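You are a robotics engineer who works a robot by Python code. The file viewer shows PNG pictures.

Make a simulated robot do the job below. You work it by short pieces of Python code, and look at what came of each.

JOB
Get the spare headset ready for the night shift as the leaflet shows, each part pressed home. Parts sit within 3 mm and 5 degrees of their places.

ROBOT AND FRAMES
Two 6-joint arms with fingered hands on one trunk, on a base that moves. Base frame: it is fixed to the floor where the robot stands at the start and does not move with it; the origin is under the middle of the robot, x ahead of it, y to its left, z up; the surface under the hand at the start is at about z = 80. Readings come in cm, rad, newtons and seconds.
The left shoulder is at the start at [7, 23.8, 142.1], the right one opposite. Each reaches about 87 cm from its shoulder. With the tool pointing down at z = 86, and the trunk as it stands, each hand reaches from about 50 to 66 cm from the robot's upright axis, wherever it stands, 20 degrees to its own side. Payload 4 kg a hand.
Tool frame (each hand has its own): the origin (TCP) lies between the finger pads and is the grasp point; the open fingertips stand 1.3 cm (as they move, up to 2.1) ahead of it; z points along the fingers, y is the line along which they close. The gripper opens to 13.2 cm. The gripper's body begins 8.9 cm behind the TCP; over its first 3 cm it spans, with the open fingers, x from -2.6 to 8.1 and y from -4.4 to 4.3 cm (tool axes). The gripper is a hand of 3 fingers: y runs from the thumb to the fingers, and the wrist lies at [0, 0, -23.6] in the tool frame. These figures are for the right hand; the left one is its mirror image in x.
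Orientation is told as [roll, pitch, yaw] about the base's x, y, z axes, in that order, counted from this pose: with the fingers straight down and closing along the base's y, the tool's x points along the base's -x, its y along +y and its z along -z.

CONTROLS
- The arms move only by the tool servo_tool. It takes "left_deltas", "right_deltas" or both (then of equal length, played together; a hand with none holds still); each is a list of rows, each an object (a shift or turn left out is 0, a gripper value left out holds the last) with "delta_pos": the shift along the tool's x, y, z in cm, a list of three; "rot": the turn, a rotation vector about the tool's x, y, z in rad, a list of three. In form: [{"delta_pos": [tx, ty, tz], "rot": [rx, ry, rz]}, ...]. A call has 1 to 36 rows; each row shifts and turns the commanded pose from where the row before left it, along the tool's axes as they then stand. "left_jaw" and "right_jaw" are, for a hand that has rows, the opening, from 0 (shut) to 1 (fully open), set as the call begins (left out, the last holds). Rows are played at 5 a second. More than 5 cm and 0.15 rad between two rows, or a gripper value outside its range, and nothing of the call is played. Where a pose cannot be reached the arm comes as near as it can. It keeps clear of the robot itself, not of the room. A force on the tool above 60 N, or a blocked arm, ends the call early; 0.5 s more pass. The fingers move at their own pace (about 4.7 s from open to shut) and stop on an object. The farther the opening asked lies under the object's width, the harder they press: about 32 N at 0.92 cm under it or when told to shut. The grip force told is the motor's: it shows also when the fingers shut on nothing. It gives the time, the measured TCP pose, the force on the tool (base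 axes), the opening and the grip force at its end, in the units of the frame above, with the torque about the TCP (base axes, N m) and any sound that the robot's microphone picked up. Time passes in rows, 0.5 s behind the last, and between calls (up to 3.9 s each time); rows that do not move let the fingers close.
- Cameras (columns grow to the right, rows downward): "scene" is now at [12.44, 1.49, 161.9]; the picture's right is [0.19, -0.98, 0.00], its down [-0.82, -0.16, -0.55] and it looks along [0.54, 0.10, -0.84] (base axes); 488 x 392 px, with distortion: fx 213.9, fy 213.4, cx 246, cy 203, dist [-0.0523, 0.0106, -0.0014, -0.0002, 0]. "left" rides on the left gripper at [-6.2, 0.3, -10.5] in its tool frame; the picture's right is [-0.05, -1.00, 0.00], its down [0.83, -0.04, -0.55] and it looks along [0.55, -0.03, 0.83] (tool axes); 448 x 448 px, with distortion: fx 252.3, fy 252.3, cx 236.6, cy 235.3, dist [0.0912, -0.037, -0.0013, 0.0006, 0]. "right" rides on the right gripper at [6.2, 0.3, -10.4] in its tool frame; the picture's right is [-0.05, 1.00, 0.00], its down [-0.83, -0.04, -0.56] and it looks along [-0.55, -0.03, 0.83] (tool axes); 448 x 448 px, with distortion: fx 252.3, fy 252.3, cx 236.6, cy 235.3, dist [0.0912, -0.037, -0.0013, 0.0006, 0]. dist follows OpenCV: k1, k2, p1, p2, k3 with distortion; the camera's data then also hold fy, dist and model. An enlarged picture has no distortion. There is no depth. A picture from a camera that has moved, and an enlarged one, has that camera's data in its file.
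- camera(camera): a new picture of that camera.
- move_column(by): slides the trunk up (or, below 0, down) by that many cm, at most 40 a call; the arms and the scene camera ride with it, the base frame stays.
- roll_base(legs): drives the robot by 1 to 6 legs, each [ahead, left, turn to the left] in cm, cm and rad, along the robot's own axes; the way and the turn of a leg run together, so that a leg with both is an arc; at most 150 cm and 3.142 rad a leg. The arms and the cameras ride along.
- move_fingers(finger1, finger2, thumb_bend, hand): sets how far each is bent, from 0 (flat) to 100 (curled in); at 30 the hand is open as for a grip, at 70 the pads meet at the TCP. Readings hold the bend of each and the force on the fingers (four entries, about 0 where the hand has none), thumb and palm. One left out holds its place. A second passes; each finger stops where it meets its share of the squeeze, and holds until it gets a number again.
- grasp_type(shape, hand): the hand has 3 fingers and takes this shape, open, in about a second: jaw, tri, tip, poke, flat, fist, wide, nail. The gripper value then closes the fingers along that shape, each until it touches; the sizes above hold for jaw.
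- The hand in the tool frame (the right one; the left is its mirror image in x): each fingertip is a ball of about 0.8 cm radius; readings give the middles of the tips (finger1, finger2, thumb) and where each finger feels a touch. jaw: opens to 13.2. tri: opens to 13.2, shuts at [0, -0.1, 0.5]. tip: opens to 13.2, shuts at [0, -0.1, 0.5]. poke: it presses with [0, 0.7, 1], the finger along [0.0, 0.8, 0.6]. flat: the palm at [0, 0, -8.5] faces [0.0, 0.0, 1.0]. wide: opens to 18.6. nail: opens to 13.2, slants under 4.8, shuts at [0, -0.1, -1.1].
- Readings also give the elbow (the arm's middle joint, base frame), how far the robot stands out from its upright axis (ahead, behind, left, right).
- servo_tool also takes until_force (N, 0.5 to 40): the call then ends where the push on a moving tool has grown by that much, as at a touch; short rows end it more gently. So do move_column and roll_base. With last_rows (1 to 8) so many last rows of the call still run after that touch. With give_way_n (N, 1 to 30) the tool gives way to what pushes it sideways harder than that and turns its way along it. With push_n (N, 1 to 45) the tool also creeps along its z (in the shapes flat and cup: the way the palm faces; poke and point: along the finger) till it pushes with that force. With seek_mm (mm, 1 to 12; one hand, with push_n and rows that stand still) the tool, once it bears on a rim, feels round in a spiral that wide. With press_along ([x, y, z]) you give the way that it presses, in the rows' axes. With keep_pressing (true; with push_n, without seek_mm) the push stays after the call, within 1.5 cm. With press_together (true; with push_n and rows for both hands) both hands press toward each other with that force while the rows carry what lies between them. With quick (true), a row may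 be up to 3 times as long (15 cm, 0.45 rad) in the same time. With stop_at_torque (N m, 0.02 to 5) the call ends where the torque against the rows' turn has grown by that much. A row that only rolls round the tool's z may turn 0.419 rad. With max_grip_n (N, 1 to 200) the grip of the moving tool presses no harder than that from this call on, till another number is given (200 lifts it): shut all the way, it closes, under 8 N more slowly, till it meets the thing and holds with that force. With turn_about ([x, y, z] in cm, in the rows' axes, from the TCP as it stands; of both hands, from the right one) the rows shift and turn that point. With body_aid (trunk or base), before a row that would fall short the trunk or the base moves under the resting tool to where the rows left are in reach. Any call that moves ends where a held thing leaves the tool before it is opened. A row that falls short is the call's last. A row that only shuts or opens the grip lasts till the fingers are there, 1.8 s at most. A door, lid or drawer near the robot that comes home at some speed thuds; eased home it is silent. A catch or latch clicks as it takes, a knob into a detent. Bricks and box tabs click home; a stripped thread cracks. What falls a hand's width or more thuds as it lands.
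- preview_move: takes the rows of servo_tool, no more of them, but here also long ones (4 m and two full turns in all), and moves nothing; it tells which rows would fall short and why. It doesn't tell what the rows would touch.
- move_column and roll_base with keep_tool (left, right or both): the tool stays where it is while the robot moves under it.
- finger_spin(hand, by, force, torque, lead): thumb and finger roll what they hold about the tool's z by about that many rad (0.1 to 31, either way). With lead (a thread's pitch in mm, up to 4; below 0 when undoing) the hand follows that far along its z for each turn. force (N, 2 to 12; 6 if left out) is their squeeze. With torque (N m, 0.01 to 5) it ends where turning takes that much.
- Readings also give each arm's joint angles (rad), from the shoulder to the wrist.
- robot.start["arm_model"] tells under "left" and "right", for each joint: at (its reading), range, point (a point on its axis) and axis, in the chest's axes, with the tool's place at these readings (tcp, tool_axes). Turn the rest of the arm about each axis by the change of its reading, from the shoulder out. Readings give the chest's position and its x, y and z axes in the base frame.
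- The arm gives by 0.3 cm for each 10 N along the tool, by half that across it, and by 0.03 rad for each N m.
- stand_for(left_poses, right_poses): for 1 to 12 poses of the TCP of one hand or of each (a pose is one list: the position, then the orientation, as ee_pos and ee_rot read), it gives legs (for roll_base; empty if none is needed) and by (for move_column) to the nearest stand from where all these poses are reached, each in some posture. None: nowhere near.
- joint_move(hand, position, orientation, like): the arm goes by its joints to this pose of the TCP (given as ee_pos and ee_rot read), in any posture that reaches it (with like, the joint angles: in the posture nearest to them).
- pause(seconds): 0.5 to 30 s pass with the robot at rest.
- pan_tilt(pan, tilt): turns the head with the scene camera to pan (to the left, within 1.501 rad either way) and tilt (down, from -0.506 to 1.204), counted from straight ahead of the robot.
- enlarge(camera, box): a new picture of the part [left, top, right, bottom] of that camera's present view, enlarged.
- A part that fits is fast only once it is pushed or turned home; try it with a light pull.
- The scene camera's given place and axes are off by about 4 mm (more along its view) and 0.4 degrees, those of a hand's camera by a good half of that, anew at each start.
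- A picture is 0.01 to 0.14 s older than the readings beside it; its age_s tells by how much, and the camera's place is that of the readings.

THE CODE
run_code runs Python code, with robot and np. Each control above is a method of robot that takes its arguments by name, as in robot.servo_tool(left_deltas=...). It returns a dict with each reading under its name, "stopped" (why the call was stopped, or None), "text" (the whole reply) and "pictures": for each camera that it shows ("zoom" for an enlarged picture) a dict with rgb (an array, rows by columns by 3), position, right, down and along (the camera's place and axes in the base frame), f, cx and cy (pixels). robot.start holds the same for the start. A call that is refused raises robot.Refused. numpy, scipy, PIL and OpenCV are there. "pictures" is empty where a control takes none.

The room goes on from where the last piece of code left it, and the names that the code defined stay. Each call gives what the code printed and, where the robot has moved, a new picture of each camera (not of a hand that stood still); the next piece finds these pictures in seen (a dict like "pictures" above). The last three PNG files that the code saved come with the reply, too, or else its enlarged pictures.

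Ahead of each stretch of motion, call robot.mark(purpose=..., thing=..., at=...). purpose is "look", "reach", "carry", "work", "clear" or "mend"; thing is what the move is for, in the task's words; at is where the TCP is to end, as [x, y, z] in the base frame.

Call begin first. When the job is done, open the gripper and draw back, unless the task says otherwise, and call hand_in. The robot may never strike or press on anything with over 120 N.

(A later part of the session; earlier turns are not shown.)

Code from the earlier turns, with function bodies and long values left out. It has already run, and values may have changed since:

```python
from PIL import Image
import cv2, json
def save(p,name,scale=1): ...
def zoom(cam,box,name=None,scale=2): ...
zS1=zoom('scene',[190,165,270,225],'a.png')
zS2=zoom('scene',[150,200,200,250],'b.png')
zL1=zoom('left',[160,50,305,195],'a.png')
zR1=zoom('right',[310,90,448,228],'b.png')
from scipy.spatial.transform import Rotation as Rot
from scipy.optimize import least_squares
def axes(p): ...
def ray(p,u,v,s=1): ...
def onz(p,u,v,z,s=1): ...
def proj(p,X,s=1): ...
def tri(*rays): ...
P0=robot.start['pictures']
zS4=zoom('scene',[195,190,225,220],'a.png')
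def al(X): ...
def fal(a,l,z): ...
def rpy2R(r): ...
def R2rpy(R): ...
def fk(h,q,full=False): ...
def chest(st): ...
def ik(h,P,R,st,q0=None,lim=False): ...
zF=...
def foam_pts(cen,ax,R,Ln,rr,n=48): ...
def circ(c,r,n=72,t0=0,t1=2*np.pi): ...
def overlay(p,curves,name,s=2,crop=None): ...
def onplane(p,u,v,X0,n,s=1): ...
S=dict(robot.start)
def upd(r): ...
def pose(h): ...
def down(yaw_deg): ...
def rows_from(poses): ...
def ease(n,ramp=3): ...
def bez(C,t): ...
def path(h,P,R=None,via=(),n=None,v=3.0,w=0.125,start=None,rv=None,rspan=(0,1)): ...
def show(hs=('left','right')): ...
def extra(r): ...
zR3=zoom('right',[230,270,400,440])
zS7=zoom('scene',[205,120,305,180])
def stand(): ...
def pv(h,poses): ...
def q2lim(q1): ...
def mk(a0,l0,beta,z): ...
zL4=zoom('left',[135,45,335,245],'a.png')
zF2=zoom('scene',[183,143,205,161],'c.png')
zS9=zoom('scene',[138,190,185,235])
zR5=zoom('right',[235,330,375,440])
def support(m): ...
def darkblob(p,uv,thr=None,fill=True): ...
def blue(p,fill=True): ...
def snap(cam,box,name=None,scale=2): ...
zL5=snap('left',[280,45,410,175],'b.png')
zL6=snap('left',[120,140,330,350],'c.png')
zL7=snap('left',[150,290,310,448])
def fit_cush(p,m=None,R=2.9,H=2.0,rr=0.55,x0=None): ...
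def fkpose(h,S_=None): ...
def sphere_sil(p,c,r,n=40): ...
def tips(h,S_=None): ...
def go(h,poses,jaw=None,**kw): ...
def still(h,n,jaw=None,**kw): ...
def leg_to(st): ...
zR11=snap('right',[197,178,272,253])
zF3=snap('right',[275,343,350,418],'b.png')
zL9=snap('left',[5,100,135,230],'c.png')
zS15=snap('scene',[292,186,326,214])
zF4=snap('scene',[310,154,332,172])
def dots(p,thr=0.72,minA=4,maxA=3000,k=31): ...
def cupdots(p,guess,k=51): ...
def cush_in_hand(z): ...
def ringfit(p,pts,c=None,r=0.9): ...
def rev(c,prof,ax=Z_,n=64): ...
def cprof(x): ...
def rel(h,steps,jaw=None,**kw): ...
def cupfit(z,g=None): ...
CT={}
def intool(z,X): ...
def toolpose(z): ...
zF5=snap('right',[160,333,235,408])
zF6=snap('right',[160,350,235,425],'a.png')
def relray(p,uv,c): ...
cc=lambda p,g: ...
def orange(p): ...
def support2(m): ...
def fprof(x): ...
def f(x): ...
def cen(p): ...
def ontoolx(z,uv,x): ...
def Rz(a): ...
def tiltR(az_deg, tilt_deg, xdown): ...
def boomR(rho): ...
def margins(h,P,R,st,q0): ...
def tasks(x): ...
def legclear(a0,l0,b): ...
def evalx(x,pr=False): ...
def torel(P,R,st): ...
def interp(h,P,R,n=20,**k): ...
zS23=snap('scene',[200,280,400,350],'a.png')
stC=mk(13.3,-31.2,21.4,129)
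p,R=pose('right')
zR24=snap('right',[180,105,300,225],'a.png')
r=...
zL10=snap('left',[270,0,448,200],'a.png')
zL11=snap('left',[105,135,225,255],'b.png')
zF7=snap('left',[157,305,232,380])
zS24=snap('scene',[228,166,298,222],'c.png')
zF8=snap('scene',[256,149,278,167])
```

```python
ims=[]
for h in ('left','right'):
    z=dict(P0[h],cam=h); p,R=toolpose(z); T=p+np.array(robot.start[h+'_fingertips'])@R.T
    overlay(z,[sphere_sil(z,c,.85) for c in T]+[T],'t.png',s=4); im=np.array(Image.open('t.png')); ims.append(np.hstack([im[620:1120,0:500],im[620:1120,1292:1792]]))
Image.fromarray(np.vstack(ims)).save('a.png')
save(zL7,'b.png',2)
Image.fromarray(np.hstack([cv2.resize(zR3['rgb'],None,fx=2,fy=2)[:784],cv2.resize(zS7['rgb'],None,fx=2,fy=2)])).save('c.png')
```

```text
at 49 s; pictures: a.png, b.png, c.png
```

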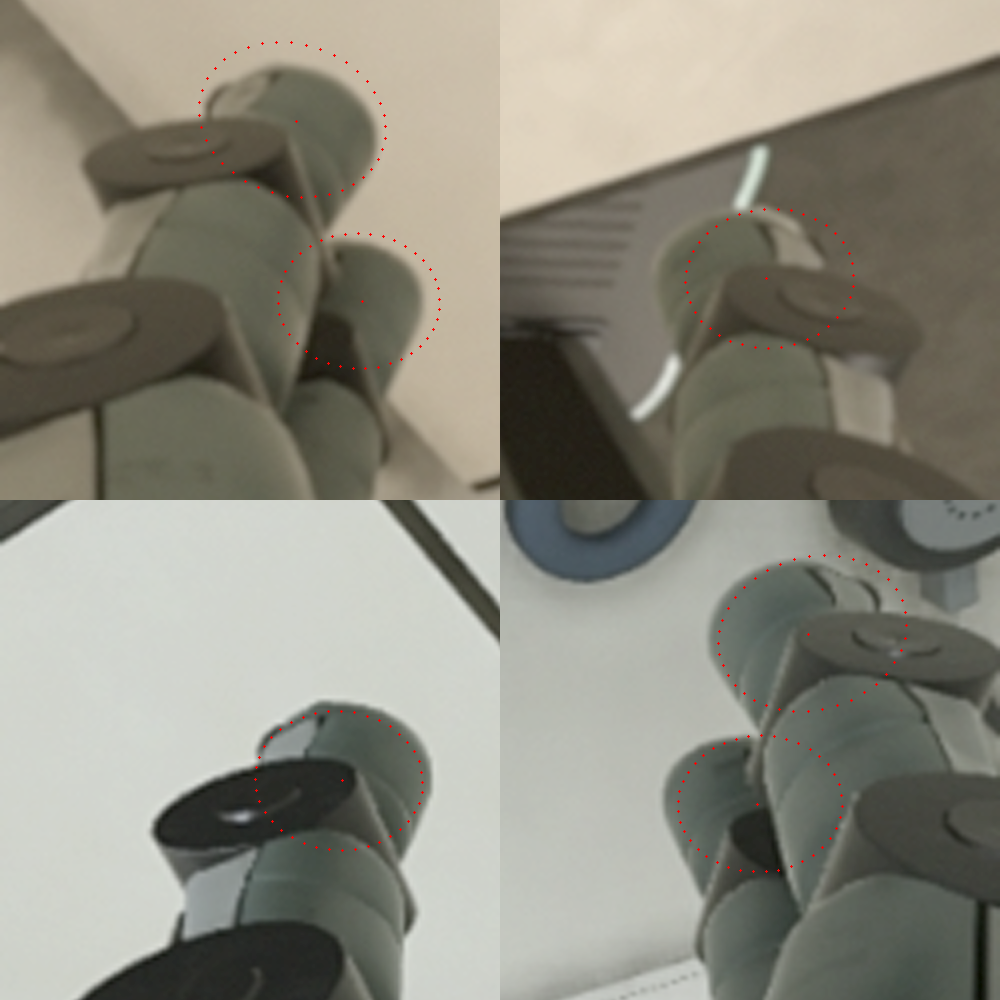

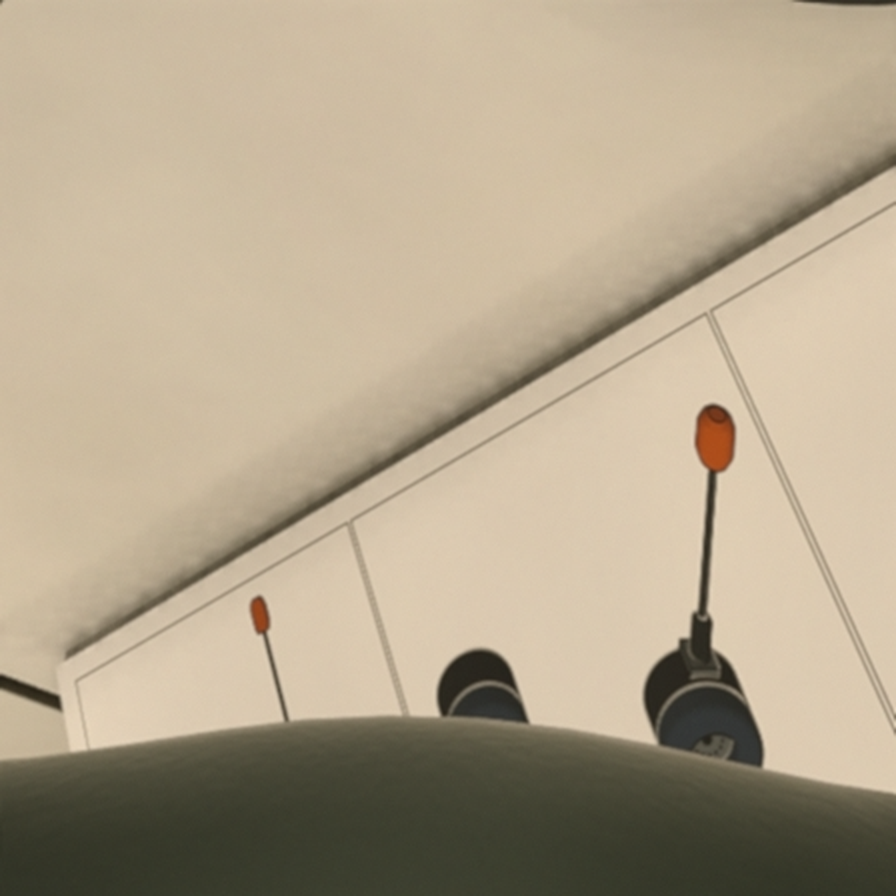

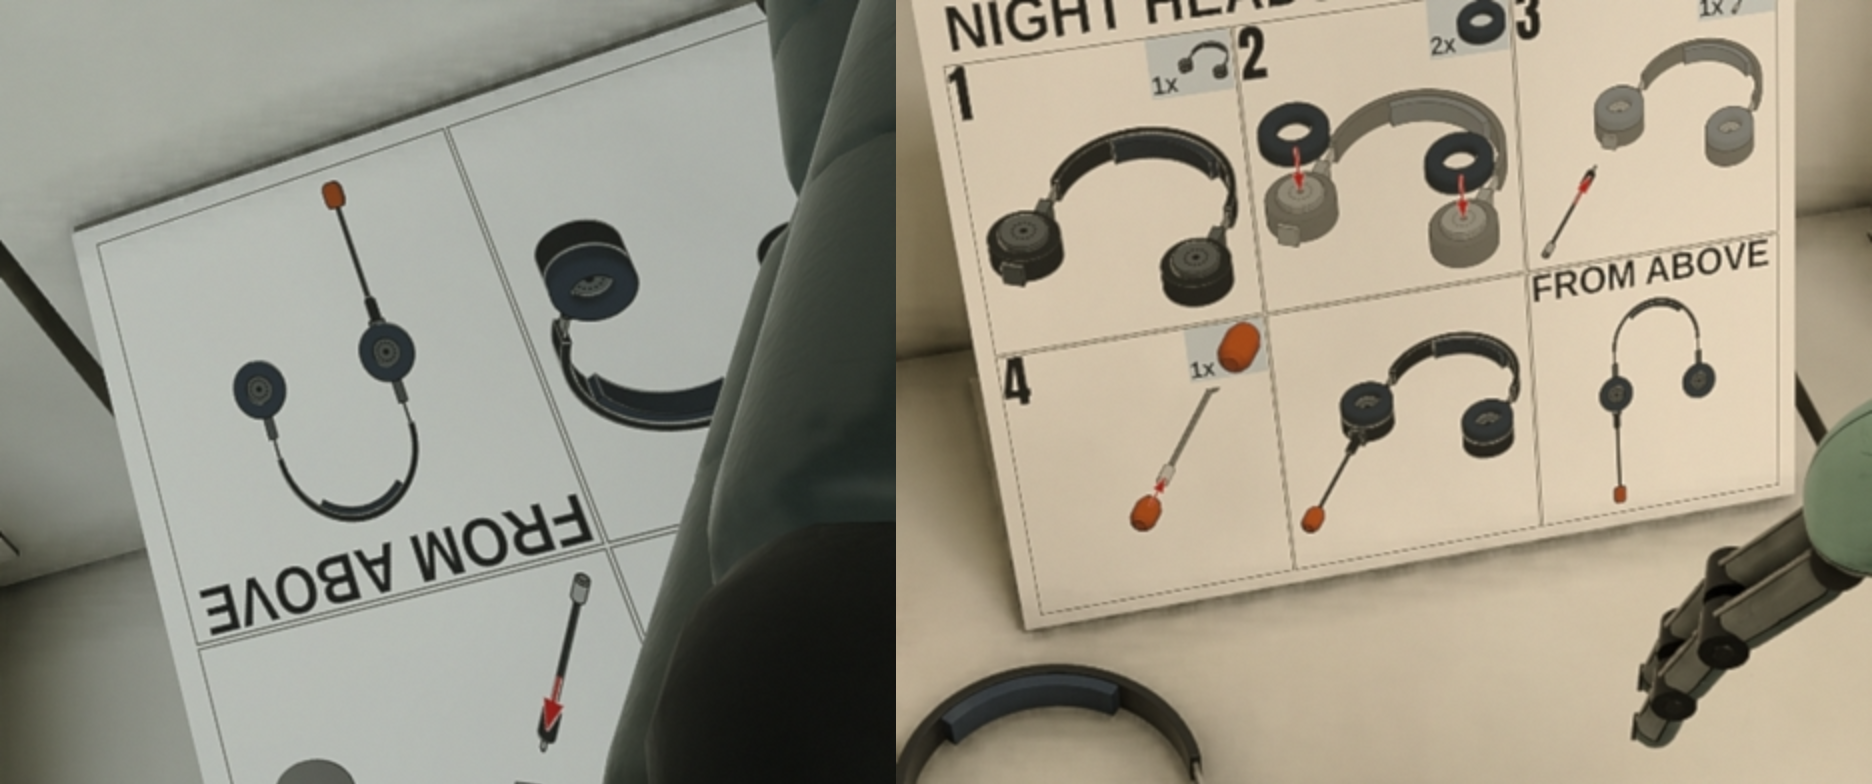

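```python
def cpx(p): ys,xs=np.nonzero(orange(p)); return ((xs.mean()+.5)*2-.5,(ys.mean()+.5)*2-.5)
d2=lambda c: tuple((np.array(c)+.5)*2-.5)
OBS=[ # picture, camera, pose id, stand id, points (2x pixels)
(zL1,'left','L0',0,dict(sL=(325,564),sR=(610,445),eR1=(636,368),eL1=(263,525),eR0=(671,482),eL0=(309,628),tip=(290,53),pb=(375,283),mic=(581,826))),
(zL4,'left','L1',0,dict(sL=(298,596),sR=(605,476),eR1=(636,396),eL1=(232,557),eR0=(669,511),eL0=(284,657),tip=(236,47),pb=(344,315),mic=(567,858))),
(zL9,'left','L3',1,dict(sL=(760,646),sR=(290,689),eR0=(192,603),eR1=(278,761),eL0=(813,548),mic=(182,126))),
(zL10,'left','L4',2,dict(sL=(705,327),sR=(292,338),eR0=(234,247),eR1=(215,421),eL0=(784,234),eL1=(730,409),tip=(413,867),pb=(466,655))),
(zL11,'left','L4',2,dict(jack=(298,141))),(zF7,'left','L4',2,dict(foam=cpx(zF7))),
(zL5,'left','L2',0,dict(cL0=d2((231.74,222.12)),jack0=(208,160))),(zL6,'left','L2',0,dict(cR0=(379,425))),
(zL7,'left','L2',0,dict(k3=(76,681),k2=(351,522),k1=(709,312))),
(zR1,'right','R0',0,dict(cR0=(853,406))),(zR3,'right','R0',0,dict(k3=(97,244),k2=(447,128))),(zR5,'right','R1',0,dict(k3=(106,439),k2=(656,296))),
(zR11,'right','R3',1,dict(cR0=d2((226.47,222.92)))),(zF3,'right','R3',1,dict(foam=cpx(zF3))),(zF5,'right','R5',1,dict(foam=cpx(zF5))),(zF6,'right','R6',1,dict(foam=cpx(zF6))),
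(zR24,'right','R7',1,dict(cL=(433,497),jack=(522,90))),
(zS2,'scene','S0',0,dict(sL=(301,506),sR=(543,455),eR1=(579,417),eR0=(584,491),eL1=(267,480),eL0=(270,557),tip=(393,195),pb=(400,310),mic=(420,695))),
(zS1,'scene','S0',0,dict(cR0=(597,428),cL0=(206,505))),(zS4,'scene','S0',0,dict(jack0=(448,591))),(zF,'scene','S0',0,dict(foam=cpx(zF))),
(zS7,'scene','S0',0,dict(k3=(1779-896,485),k2=(1542-896,526),k1=(1296-896,569),k0=(1041-896,614))),
(zS9,'scene','S1',0,dict(sL=(318,471),sR=(626,410),eR1=(675,365),eR0=(680,456),eL1=(276,441),eL0=(276,536),tip=(442,89),mic=(458,697))),(zF2,'scene','S1',0,dict(foam=cpx(zF2))),
(zF4,'scene','S3',1,dict(foam=cpx(zF4))),(zS15,'scene','S3',1,dict(cL0=d2((244.3,181.05)))),
(zS24,'scene','S4',2,dict(cL=(202,349),jack=(137,470),k0=(776,91))),(zF8,'scene','S4',2,dict(foam=cpx(zF8))),
]
names=sorted({k for o in OBS for k in o[4]}); pids=sorted({o[2] for o in OBS}); cams=['left','right','scene']
Xi=np.array([tri(*[ray(o[0],*o[4][k],2) for o in OBS if k in o[4]])[0] for k in names])
OB2=[(np.array(o[0]['position']),axes(o[0]),cams.index(o[1]),pids.index(o[2]),o[3],[names.index(k) for k in o[4]],np.array([axes(o[0]).T@ray(o[0],*uv,2)[1] for uv in o[4].values()]),np.array([2.5 if k in('foam','mic','pb','tip') else 1 for k in o[4]])) for o in OBS]
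# fingertip evidence: (camera, tool point, image shift in full-picture px)
FT=[(0,(0,7.4,.5),(-5.6,2.0)),(0,(0,-7.5,.4),(-5.0,1.0)),(0,(0,0,.45),(-4.6,.8)),(1,(0,7.4,.5),(-.3,0)),(1,(0,-7.5,.4),(-.3,0)),(1,(0,0,.45),(-.2,0))]
def unpack(x):
    i=0; C=x[:18].reshape(3,6); i=18; Pn=x[i:i+6*len(pids)].reshape(-1,6); i+=6*len(pids); D=np.vstack([x[i:i+6].reshape(2,3),np.zeros(3)]); i+=6; return C,Pn,D,x[i:].reshape(-1,3)
def fba(x):
    C,Pn,D,X=unpack(x); out=[]
    for o,M,ci,pi,si,ix,dd,w in OB2:
        Rd=Rz(D[si,2]); o2=Rd@(o+M@C[ci,:3]+Pn[pi,:3])+[D[si,0],D[si,1],0]; M2=Rd@Rot.from_rotvec(Pn[pi,3:]).as_matrix()@M@Rot.from_rotvec(C[ci,3:]).as_matrix()
        c=(X[ix]-o2)@M2; out.append(((c[:,:2]-dd[:,:2]/dd[:,2:]*c[:,2:])/(0.03*w[:,None])).ravel())
    for ci,T,sh in FT:
        t,R=CT[cams[ci]]; c0=(np.array(T)-t)@R; c=(c0-C[ci,:3])@Rot.from_rotvec(C[ci,3:]).as_matrix(); out.append(((c[:2]/c[2]-c0[:2]/c0[2])*252.3-sh)/1.0)
    out+=[(C[:2,:3]/.18).ravel(),(C[:2,3:]/.003).ravel(),C[2,:3]/[.3,.3,.6],C[2,3:]/.006,(Pn[:,:3]/.08).ravel(),(Pn[:,3:]/.0015).ravel(),(D[:2,:2]/.2).ravel(),D[:2,2]/.002]
    return np.concatenate(out)
s=least_squares(fba,np.r_[np.zeros(18+6*len(pids)+6),Xi.ravel()],loss='soft_l1'); CE,Pn,D,X=unpack(s.x)
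print(np.sqrt(np.mean(s.fun**2)),np.abs(s.fun).max()); print(CE); print(D)
W=dict(zip(names,X))
for k in names: print(k,al(W[k]))
print(dict(zip(pids,Pn[:,:3].round(2).tolist())))
```

```text
0.35100701901869097 1.405781950546862
[[ 0.243 -0.041 -0.032  0.003 -0.     0.001]
 [-0.023  0.019 -0.005  0.002  0.002 -0.001]
 [ 0.101  0.108  0.518 -0.003  0.008 -0.003]]
[[ 0.08   0.101 -0.001]
 [ 0.016 -0.053 -0.   ]
 [ 0.     0.     0.   ]]
cL [65.109  0.436 82.899]
cL0 [65.097  0.459 82.851]
cR0 [ 65.247 -13.934  82.77 ]
eL0 [55.823 21.311 79.986]
eL1 [58.148 21.316 80.041]
eR0 [55.866 13.005 79.986]
eR1 [58.184 13.007 79.985]
foam [86.746  1.631 81.209]
jack [61.783  0.421 81.187]
jack0 [61.763  0.432 81.112]
k0 [83.689 -8.175 80.812]
k1 [ 83.738 -21.632  80.837]
k2 [ 83.737 -35.009  80.899]
k3 [ 83.769 -48.412  80.875]
mic [50.103 17.119 81.804]
pb [61.559 17.181 81.78 ]
sL [57.001 20.361 80.303]
sR [57.051 13.969 80.313]
tip [65.371 17.193 81.748]
{'L0': [0.02, -0.04, -0.02], 'L1': [0.09, 0.06, 0.06], 'L2': [-0.06, -0.01, -0.04], 'L3': [0.02, -0.02, 0.03], 'L4': [-0.04, 0.01, -0.02], 'R0': [-0.01, -0.0, 0.0], 'R1': [-0.0, 0.01, 0.01], 'R3': [0.04, -0.01, 0.0], 'R5': [-0.03, 0.05, 0.0], 'R6': [0.01, -0.02, -0.01], 'R7': [-0.01, -0.03, -0.0], 'S0': [-0.02, -0.01, 0.01], 'S1': [0.01, 0.01, -0.01], 'S3': [-0.01, 0.02, -0.0], 'S4': [0.02, -0.02, -0.0]}
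at 49 s; pictures: none, as the robot has not moved
```

```python
def corr(z,cam=None):
    z=dict(z); cam=cam or z['cam']; z['cam']=cam
    if z.get('corr'): return z
    e=CE[cams.index(cam)]; M=axes(z); z['position']=np.array(z['position'])+M@e[:3]; M=M@Rot.from_rotvec(e[3:]).as_matrix(); z['right'],z['down'],z['along']=M.T; z['corr']=True; return z
CT0=dict(CT)
for h in ('left','right'):
    t,R=CT0[h]; e=CE[cams.index(h)]; CT[h]=(t+R@e[:3],R@Rot.from_rotvec(e[3:]).as_matrix())
_snap=snap
def snap(cam,box,name=None,scale=2): return corr(_snap(cam,box,name,scale))
z=corr(zS24); d=onz(z,202,349,82.88,2)-onz(z,670,587,82.88,2); HY=np.degrees(np.arctan2(d[1],d[0]))-90-24; print('headset yaw',HY,np.linalg.norm(d))
z=corr(zL10); print('posts',[al(onz(z,*uv,82.25,2)) for uv in [(435,592),(432,630),(565,20)]])
def wpath(h,P,R,n,wvia=(),rv=None,start=None,k=23.6):
    p0,Ra=pose(h) if start is None else start
    W_=path(h,np.array(P)-k*R[:,2],R,via=wvia,n=n,start=(p0-k*Ra[:,2],Ra),rv=rv); return [(w+k*Rr_[:,2],Rr_) for w,Rr_ in W_]
def check(h,poses,step=3,st=None):
    q=np.array(S[h+'_joint angles']); st=st or stand()
    for i,(p,R) in enumerate(poses):
        q,m,pts=margins(h,p,R,st,q); k=min(m,key=m.get)
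        if i%step==0 or i==len(poses)-1: print(h,i,al(p).round(1),q.round(2),k,round(m[k],2),'elb',al(pts[3]).round(0))
RHO=14; Rb=Rz(np.radians(.28))@boomR(RHO); rodT=np.array([0,-0.05,0.55])
Pg=fal(57.6,17.16,81.78)-Rb@rodT
Rh=tiltR(113,58,False); padT=np.array([-1.2,0.8,0.5]); Ph=fal(65.11+.85,0.44-1.98,84.1+.85)-Rh@padT
pl=path('left',Pg-2.6*Rb[:,2],Rb,via=[Pg-9*Rb[:,2]],n=12); 
pr=wpath('right',Ph+[0,0,2.2],Rh,n=17); pl=pl+[pl[-1]]*5
check('left',pl,4); check('right',pr,2)
r=robot.preview_move(left_deltas=rows_from(pl),right_deltas=rows_from(pr)); print(r['text'])
```

```text
headset yaw 0.08588311403326543 14.358506042449855
posts [array([60.468, 16.233, 82.25 ]), array([61.052, 16.321, 82.25 ]), array([53.597, 16.271, 82.25 ])]
left 0 [62.3  7.7 91.2] [ 0.68 -0.12  0.    1.25 -0.1  -1.94 -1.97] j6 0.07 elb [ 33.  -2. 106.]
left 4 [60.7 11.8 90.9] [ 0.69  0.02  0.    1.23  0.08 -1.95 -1.97] j6 0.05 elb [ 32.   2. 106.]
left 8 [58.2 17.2 88.6] [ 0.71  0.18  0.    1.09  0.31 -1.89 -2.  ] j6 0.12 elb [ 30.   7. 107.]
left 12 [57.6 17.9 84.8] [ 0.71  0.22  0.    0.95  0.38 -1.79 -2.03] j6 0.22 elb [ 30.   8. 107.]
left 16 [57.6 17.9 84.8] [ 0.71  0.22  0.    0.95  0.38 -1.79 -2.03] j6 0.22 elb [ 30.   8. 107.]
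left 17 [57.6 17.9 84.8] [ 0.71  0.22  0.    0.95  0.38 -1.79 -2.03] j6 0.22 elb [ 30.   8. 107.]
right 0 [ 75.3 -22.5  89.6] [ 0.72 -0.2   0.    1.12 -0.16 -1.85 -1.48] add 0.16 elb [ 47. -37. 107.]
right 2 [ 73.8 -21.7  88.9] [ 0.71 -0.2   0.    1.11 -0.11 -1.87 -1.39] j6 0.14 elb [ 47. -37. 107.]
right 4 [ 70.6 -19.5  87.7] [ 0.7  -0.21  0.    1.08  0.02 -1.9  -1.16] j6 0.11 elb [ 47. -37. 107.]
right 6 [ 67.7 -16.7  87. ] [ 0.68 -0.21  0.    1.05  0.17 -1.89 -0.91] add 0.1 elb [ 47. -37. 107.]
right 8 [ 65.5 -13.6  86.8] [ 0.68 -0.22  0.    1.    0.33 -1.85 -0.68] add 0.08 elb [ 46. -37. 107.]
right 10 [ 64.2 -10.2  87. ] [ 0.67 -0.22  0.    0.96  0.48 -1.77 -0.47] add 0.07 elb [ 46. -37. 106.]
right 12 [63.8 -6.9 87.4] [ 0.67 -0.22  0.    0.9   0.62 -1.66 -0.28] add 0.06 elb [ 46. -36. 106.]
right 14 [64.2 -3.8 88. ] [ 0.67 -0.22  0.    0.84  0.75 -1.53 -0.11] add 0.06 elb [ 46. -36. 107.]
right 16 [65.  -1.9 88.4] [ 0.68 -0.22  0.    0.79  0.83 -1.43 -0.02] add 0.06 elb [ 46. -36. 107.]
right 17 [65.1 -1.7 88.4] [ 0.68 -0.22  0.    0.79  0.84 -1.42 -0.01] add 0.06 elb [ 46. -36. 107.]
every row is in reach
left fingertips at the last pose, as now bent (base frame): [[45.2, 37.1, 85.0], [47.4, 38.1, 85.0], [44.7, 41.3, 84.1]]
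right fingertips at the last pose, as now bent (base frame): [[62.4, 28.7, 89.3], [63.4, 27.9, 87.3], [57.0, 21.8, 88.3]]
at 49 s; pictures: scene
```

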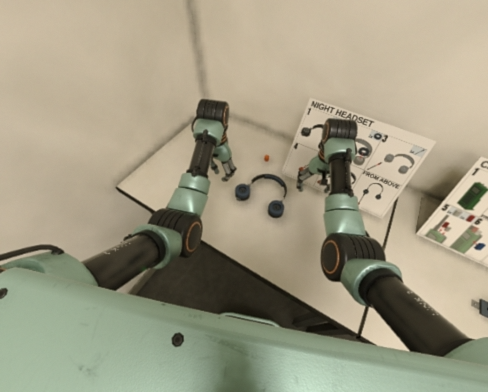

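```python
Rh=tiltR(113,60,False); Ph=fal(65.11+.85,0.44-1.98,84.1+.85)-Rh@padT
p0,Ra=pose('right'); w0=p0-23.6*Ra[:,2]; w1=Ph+[0,0,2.0]-23.6*Rh[:,2]
pr=wpath('right',Ph+[0,0,2.0],Rh,n=17,wvia=[(w0+w1)/2+[0,0,4]+fal(1,-1,0)])
r=robot.preview_move(left_deltas=rows_from(pl),right_deltas=rows_from(pr)); print(r['text'].split('\n')[0],min(p[2] for p,R in pr))
if r['text'].startswith('every'):
    robot.mark(purpose='reach',thing='mic boom (left hand); right hand over the left ear cup to steady it',at=[float(x) for x in Pg])
    r=upd(robot.servo_tool(left_deltas=rows_from(pl),right_deltas=rows_from(pr),right_jaw=0.0)); show(); extra(r)
    zL13=snap('left',[130,70,350,310],'a.png'); zR26=snap('right',[130,130,350,350],'b.png'); zS25=snap('scene',[225,160,305,225],'c.png')
```

```text
every row is in reach 86.55121652784759
t 52.7 stopped None chest [25.3, -22.96, 128.97] base [25.02, -23.06, 0.784]
left pos [45.62, 39.63, 85.13] al [57.795 17.648 85.13 ] rot [0.242, 0.0, -2.717] F(al) [-0.366 -0.822 -0.6  ] M [0.01, -0.01, 0.02] gap 2.27 grip 0.1
   tips [[-1.2, 2.01, 0.53], [1.16, 2.05, 0.54], [0.0, -2.13, 0.38]] bend [63.0, 63.0, 63.0] ff [0.0, 0.0, 0.0, 0.0, 0.1, 0.1] q [0.7, 0.218, 0.0, 0.991, 0.387, -1.806, -2.018] elbow [ 29.829   7.868 107.18 ]
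right pos [60.39, 25.02, 88.46] al [65.346 -1.706 88.46 ] rot [-0.001, 1.052, -0.756] F(al) [-0.081 -0.183  0.5  ] M [-0.02, -0.02, -0.03] gap 0.01 grip 3.4
   tips [[1.24, 0.54, 0.35], [-1.26, 0.53, 0.41], [0.02, -0.39, 0.24]] bend [71.0, 71.0, 70.0] ff [0.0, 0.0, 0.0, 0.1, 0.0, 0.1] q [0.672, -0.216, 0.0, 0.785, 0.89, -1.41, -0.026] elbow [ 46.509 -36.711 106.39 ]
left joints allow a turn about the tool's z of: [0.873, -4.887]
right joints allow a turn about the tool's z of: [2.967, -2.967]
at 53 s; pictures: scene, right, left, a.png, b.png, c.png
```

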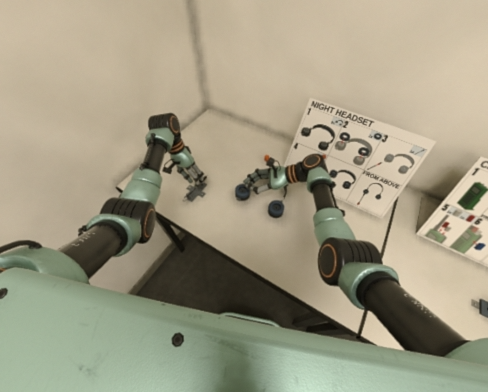

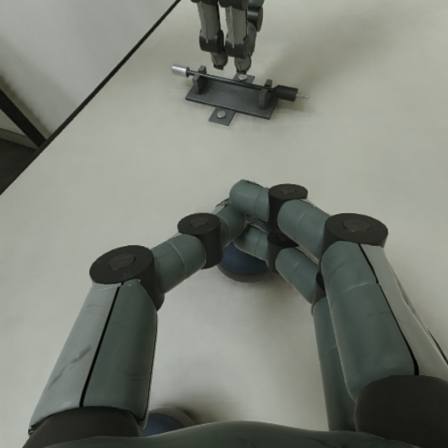

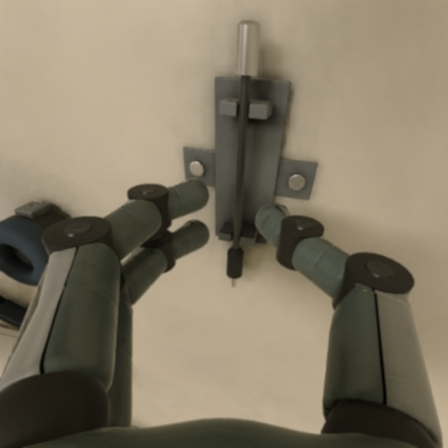

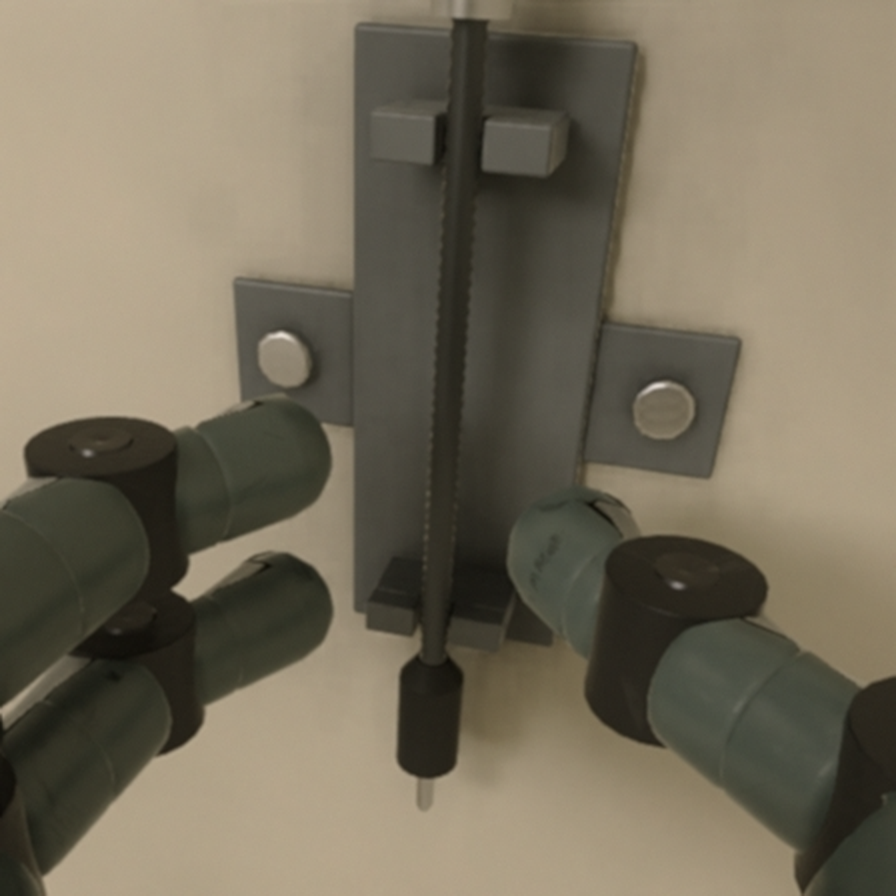

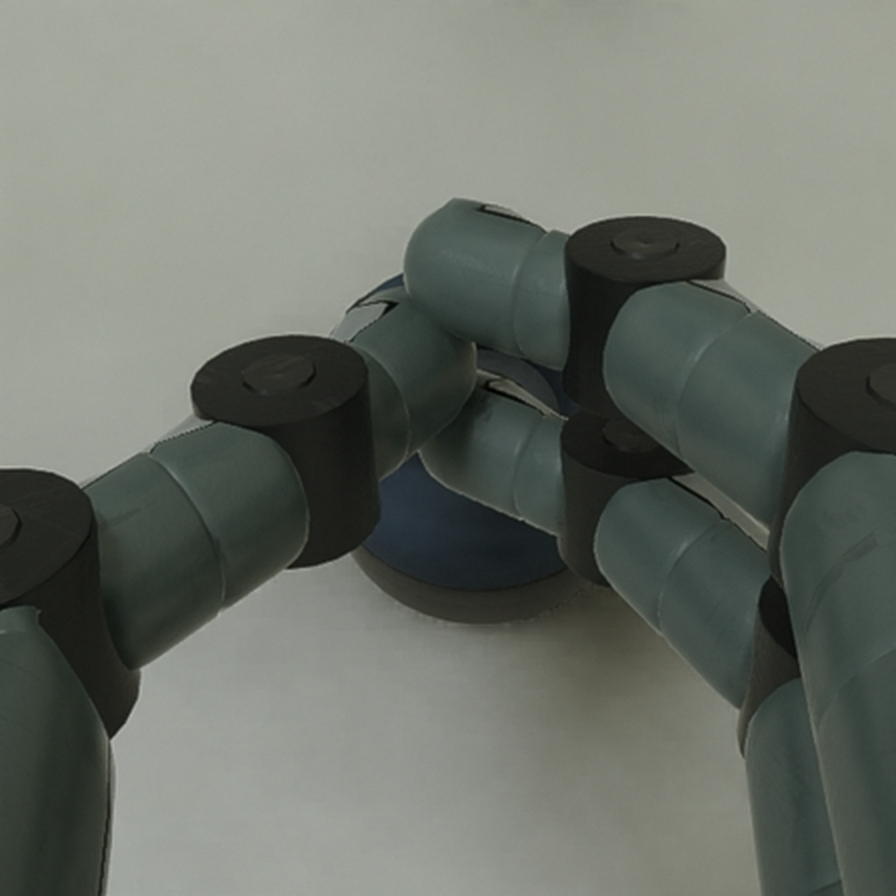

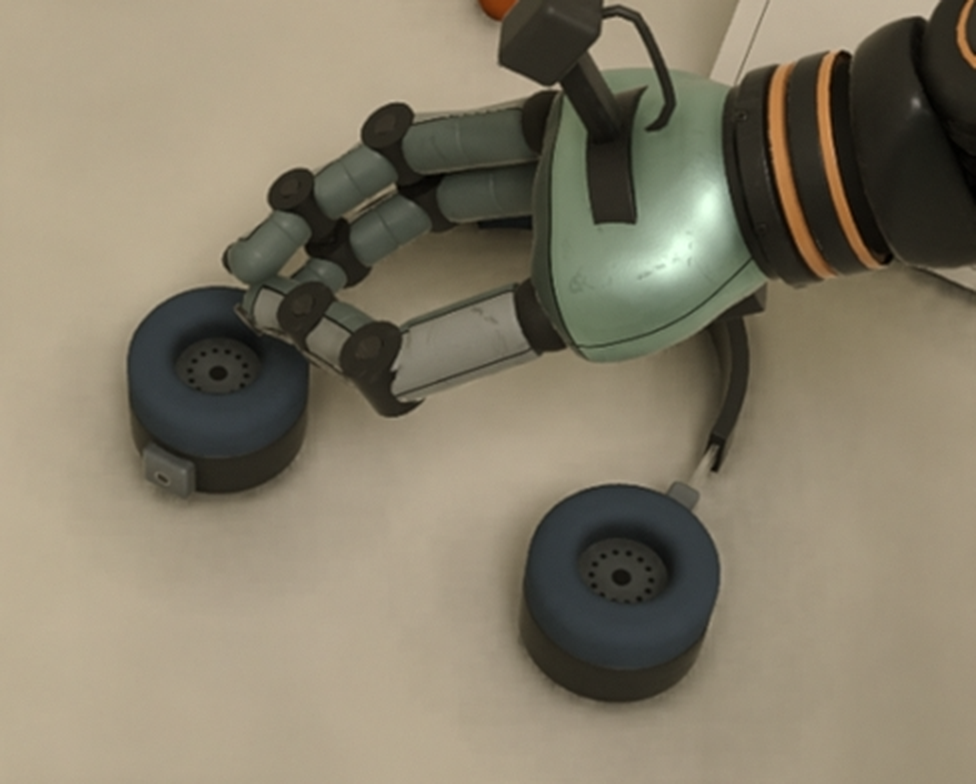

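```python
def relocate(z,obs):
    # refine the camera's place from known points
    o,e=tri(*[(np.array(X),ray(z,*uv,2)[1]) for X,uv in obs]); z2=dict(z); z2['position']=o; return z2,o-z['position'],e
z,dp,e=relocate(zL13,[(W[k],uv) for k,uv in dict(sL=(663,410),sR=(284,359),eR0=(234,278),eL0=(741,339),eL1=(712,478),tip=(425,808)).items()]); print(al(dp),e)
rodW=fal(57.55,17.16,81.78); rt=intool(z,rodW); print(rt,intool(z,W['tip']),intool(z,W['mic']))
zR27=snap('right',[160,10,320,140],'b.png')
p,R=pose('left'); tgt=p+R@(rt-rodT); print(al(tgt),al(Pg))
r=go('left',path('left',tgt,Rb,via=[tgt-1.6*R[:,2]],n=6),until_force=3); show(['left']); extra(r)
zL14=snap('left',[130,70,350,310],'a.png'); zR28=snap('right',[160,10,320,140],'b.png'); zS26=snap('scene',[172,170,222,215],'c.png')
```

```text
[-0.085  0.042  0.061] [0.016, 0.017, 0.033, 0.014, 0.034, 0.042]
[-0.162 -0.369  3.373] [ 7.658 -0.376  3.399] [-7.61  -0.356  3.357]
[57.635 17.281 82.312] [57.6   17.245 82.326]
t 54.9 stopped stopped in row 6 (left hand): the force on the tool changed by as much as was asked; the commanded pose now lies on the row's line, as far along as the tool got chest [25.28, -22.99, 128.97] base [25.02, -23.06, 0.784]
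left pos [45.53, 39.24, 82.21] al [57.554 17.329 82.21 ] rot [0.24, 0.0, -2.717] F(al) [-1.127  0.173  2.2  ] M [0.01, 0.02, -0.05] gap 2.3 grip 0.1
   tips [[-1.2, 2.01, 0.53], [1.16, 2.05, 0.54], [0.1, -2.05, 0.39]] bend [63.0, 63.0, 63.0] ff [0.0, 0.0, 0.0, 0.0, 1.6, 0.0] q [0.689, 0.206, 0.0, 0.925, 0.374, -1.733, -2.037] elbow [ 29.69    7.579 107.06 ]
left_touch: [-, -, [0.0, -2.27, 1.38]]
left joints allow a turn about the tool's z of: [0.873, -4.887]
stopped in row 6 (left hand): the force on the tool changed by as much as was asked; the commanded pose now lies on the row's line, as far along as the tool got
at 55 s; pictures: scene, left, a.png, b.png, c.png
```

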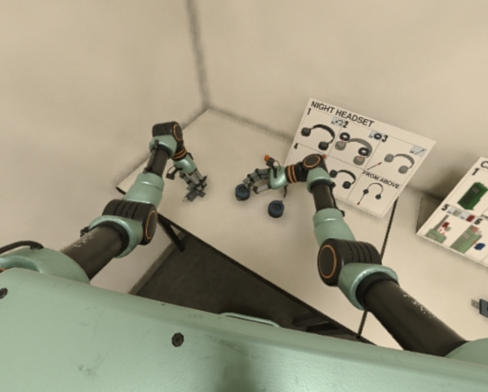

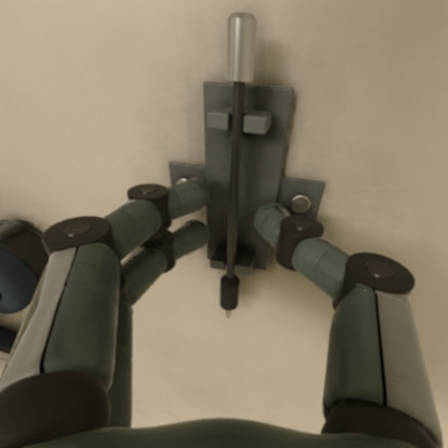

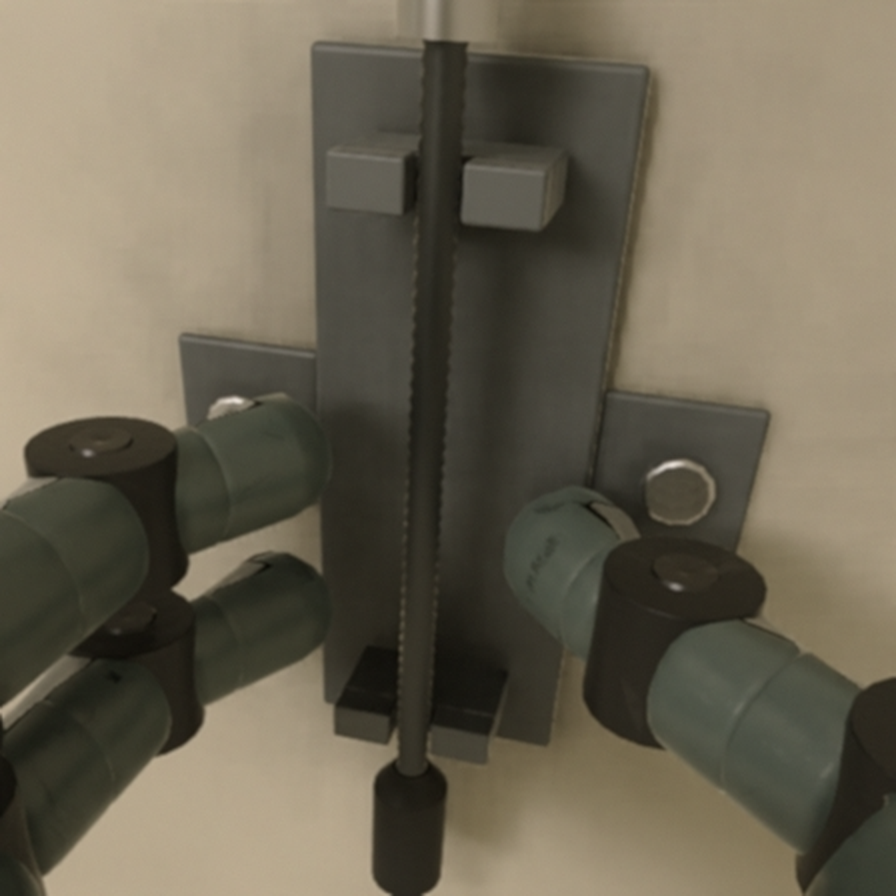

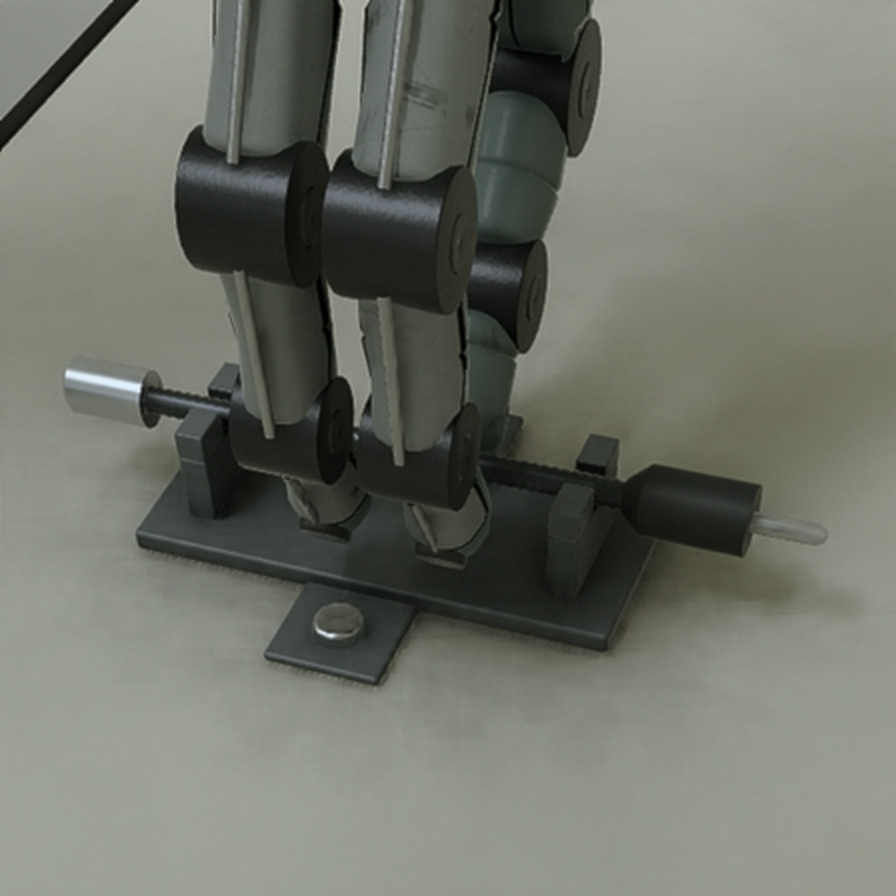

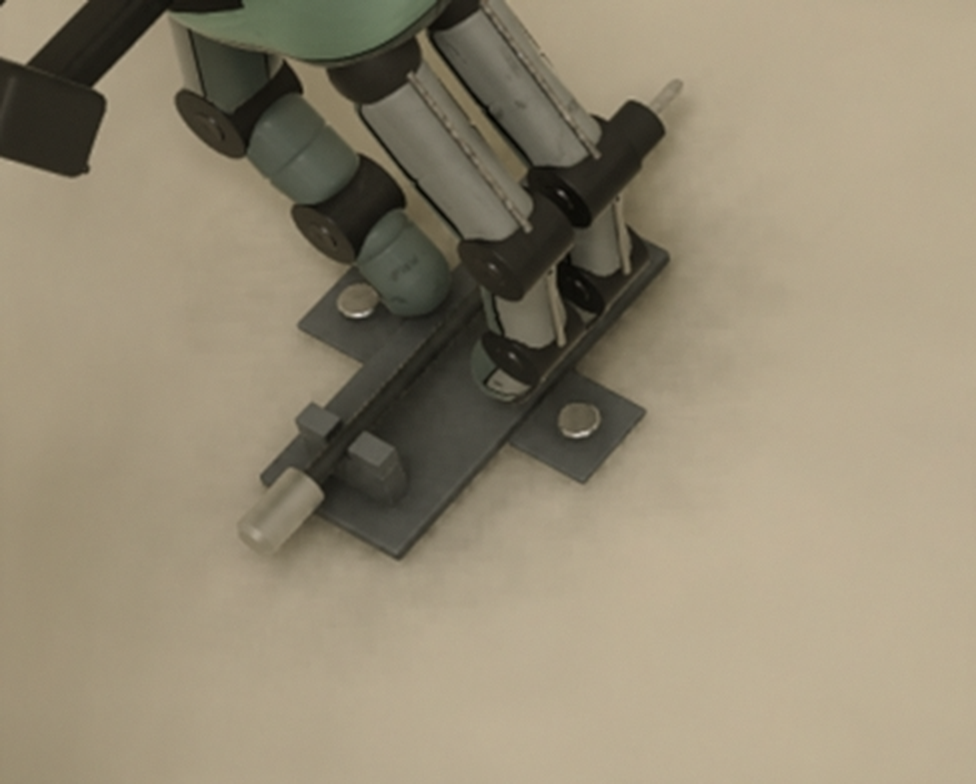

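```python
z,dp,e=relocate(zL14,[(W[k],uv) for k,uv in dict(sL=(679,492),eR0=(179,334),eL0=(770,411)).items()]+[(W['pb'],(412,768))]); print(al(dp),e)
rt=intool(z,rodW); print(rt,intool(z,W['tip']),intool(z,W['mic']))
dz=float(np.clip(rt[2]-0.56,-0.2,-0.04))
robot.mark(purpose='reach',thing='mic boom: close on its rod',at=[float(x) for x in Pg])
r=rel('left',[[0,0,dz]]+[[0,0,0]]*4,jaw=0.0,max_grip_n=25); show(['left']); extra(r)
zL15=snap('left',[130,70,350,310],'a.png'); zR29=snap('right',[160,10,320,140],'b.png'); zS27=snap('scene',[172,170,222,215],'c.png')
```

```text
[ 0.04  -0.012 -0.042] [0.014, 0.016, 0.027, 0.036]
[-0.069 -0.036  0.584] [ 7.751 -0.043  0.615] [-7.517 -0.021  0.563]
t 57.2 stopped None chest [25.29, -22.96, 128.97] base [25.02, -23.06, 0.784]
left pos [45.39, 39.27, 82.37] al [57.438 17.413 82.37 ] rot [0.24, 0.0, -2.717] F(al) [0.569 0.294 1.   ] M [0.01, 0.0, 0.0] gap 0.12 grip 25.3
   tips [[-1.24, 0.7, 0.52], [1.21, 0.64, 0.57], [-0.11, -0.7, 0.3]] bend [70.0, 70.0, 69.0] ff [11.3, 11.2, 0.1, 0.0, 22.6, 0.0] q [0.684, 0.208, 0.0, 0.937, 0.375, -1.74, -2.035] elbow [ 29.605   7.267 106.54 ]
left_mean force: [0.03, -0.11, 0.0]
left_touch: [[-1.22, 0.25, 0.42], [1.2, 0.15, 0.51], [0.03, -0.34, 0.36]]
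right_mean force: [0.17, 0.04, 0.08]
left joints allow a turn about the tool's z of: [0.873, -4.887]
at 57 s; pictures: scene, left, a.png, b.png, c.png
```

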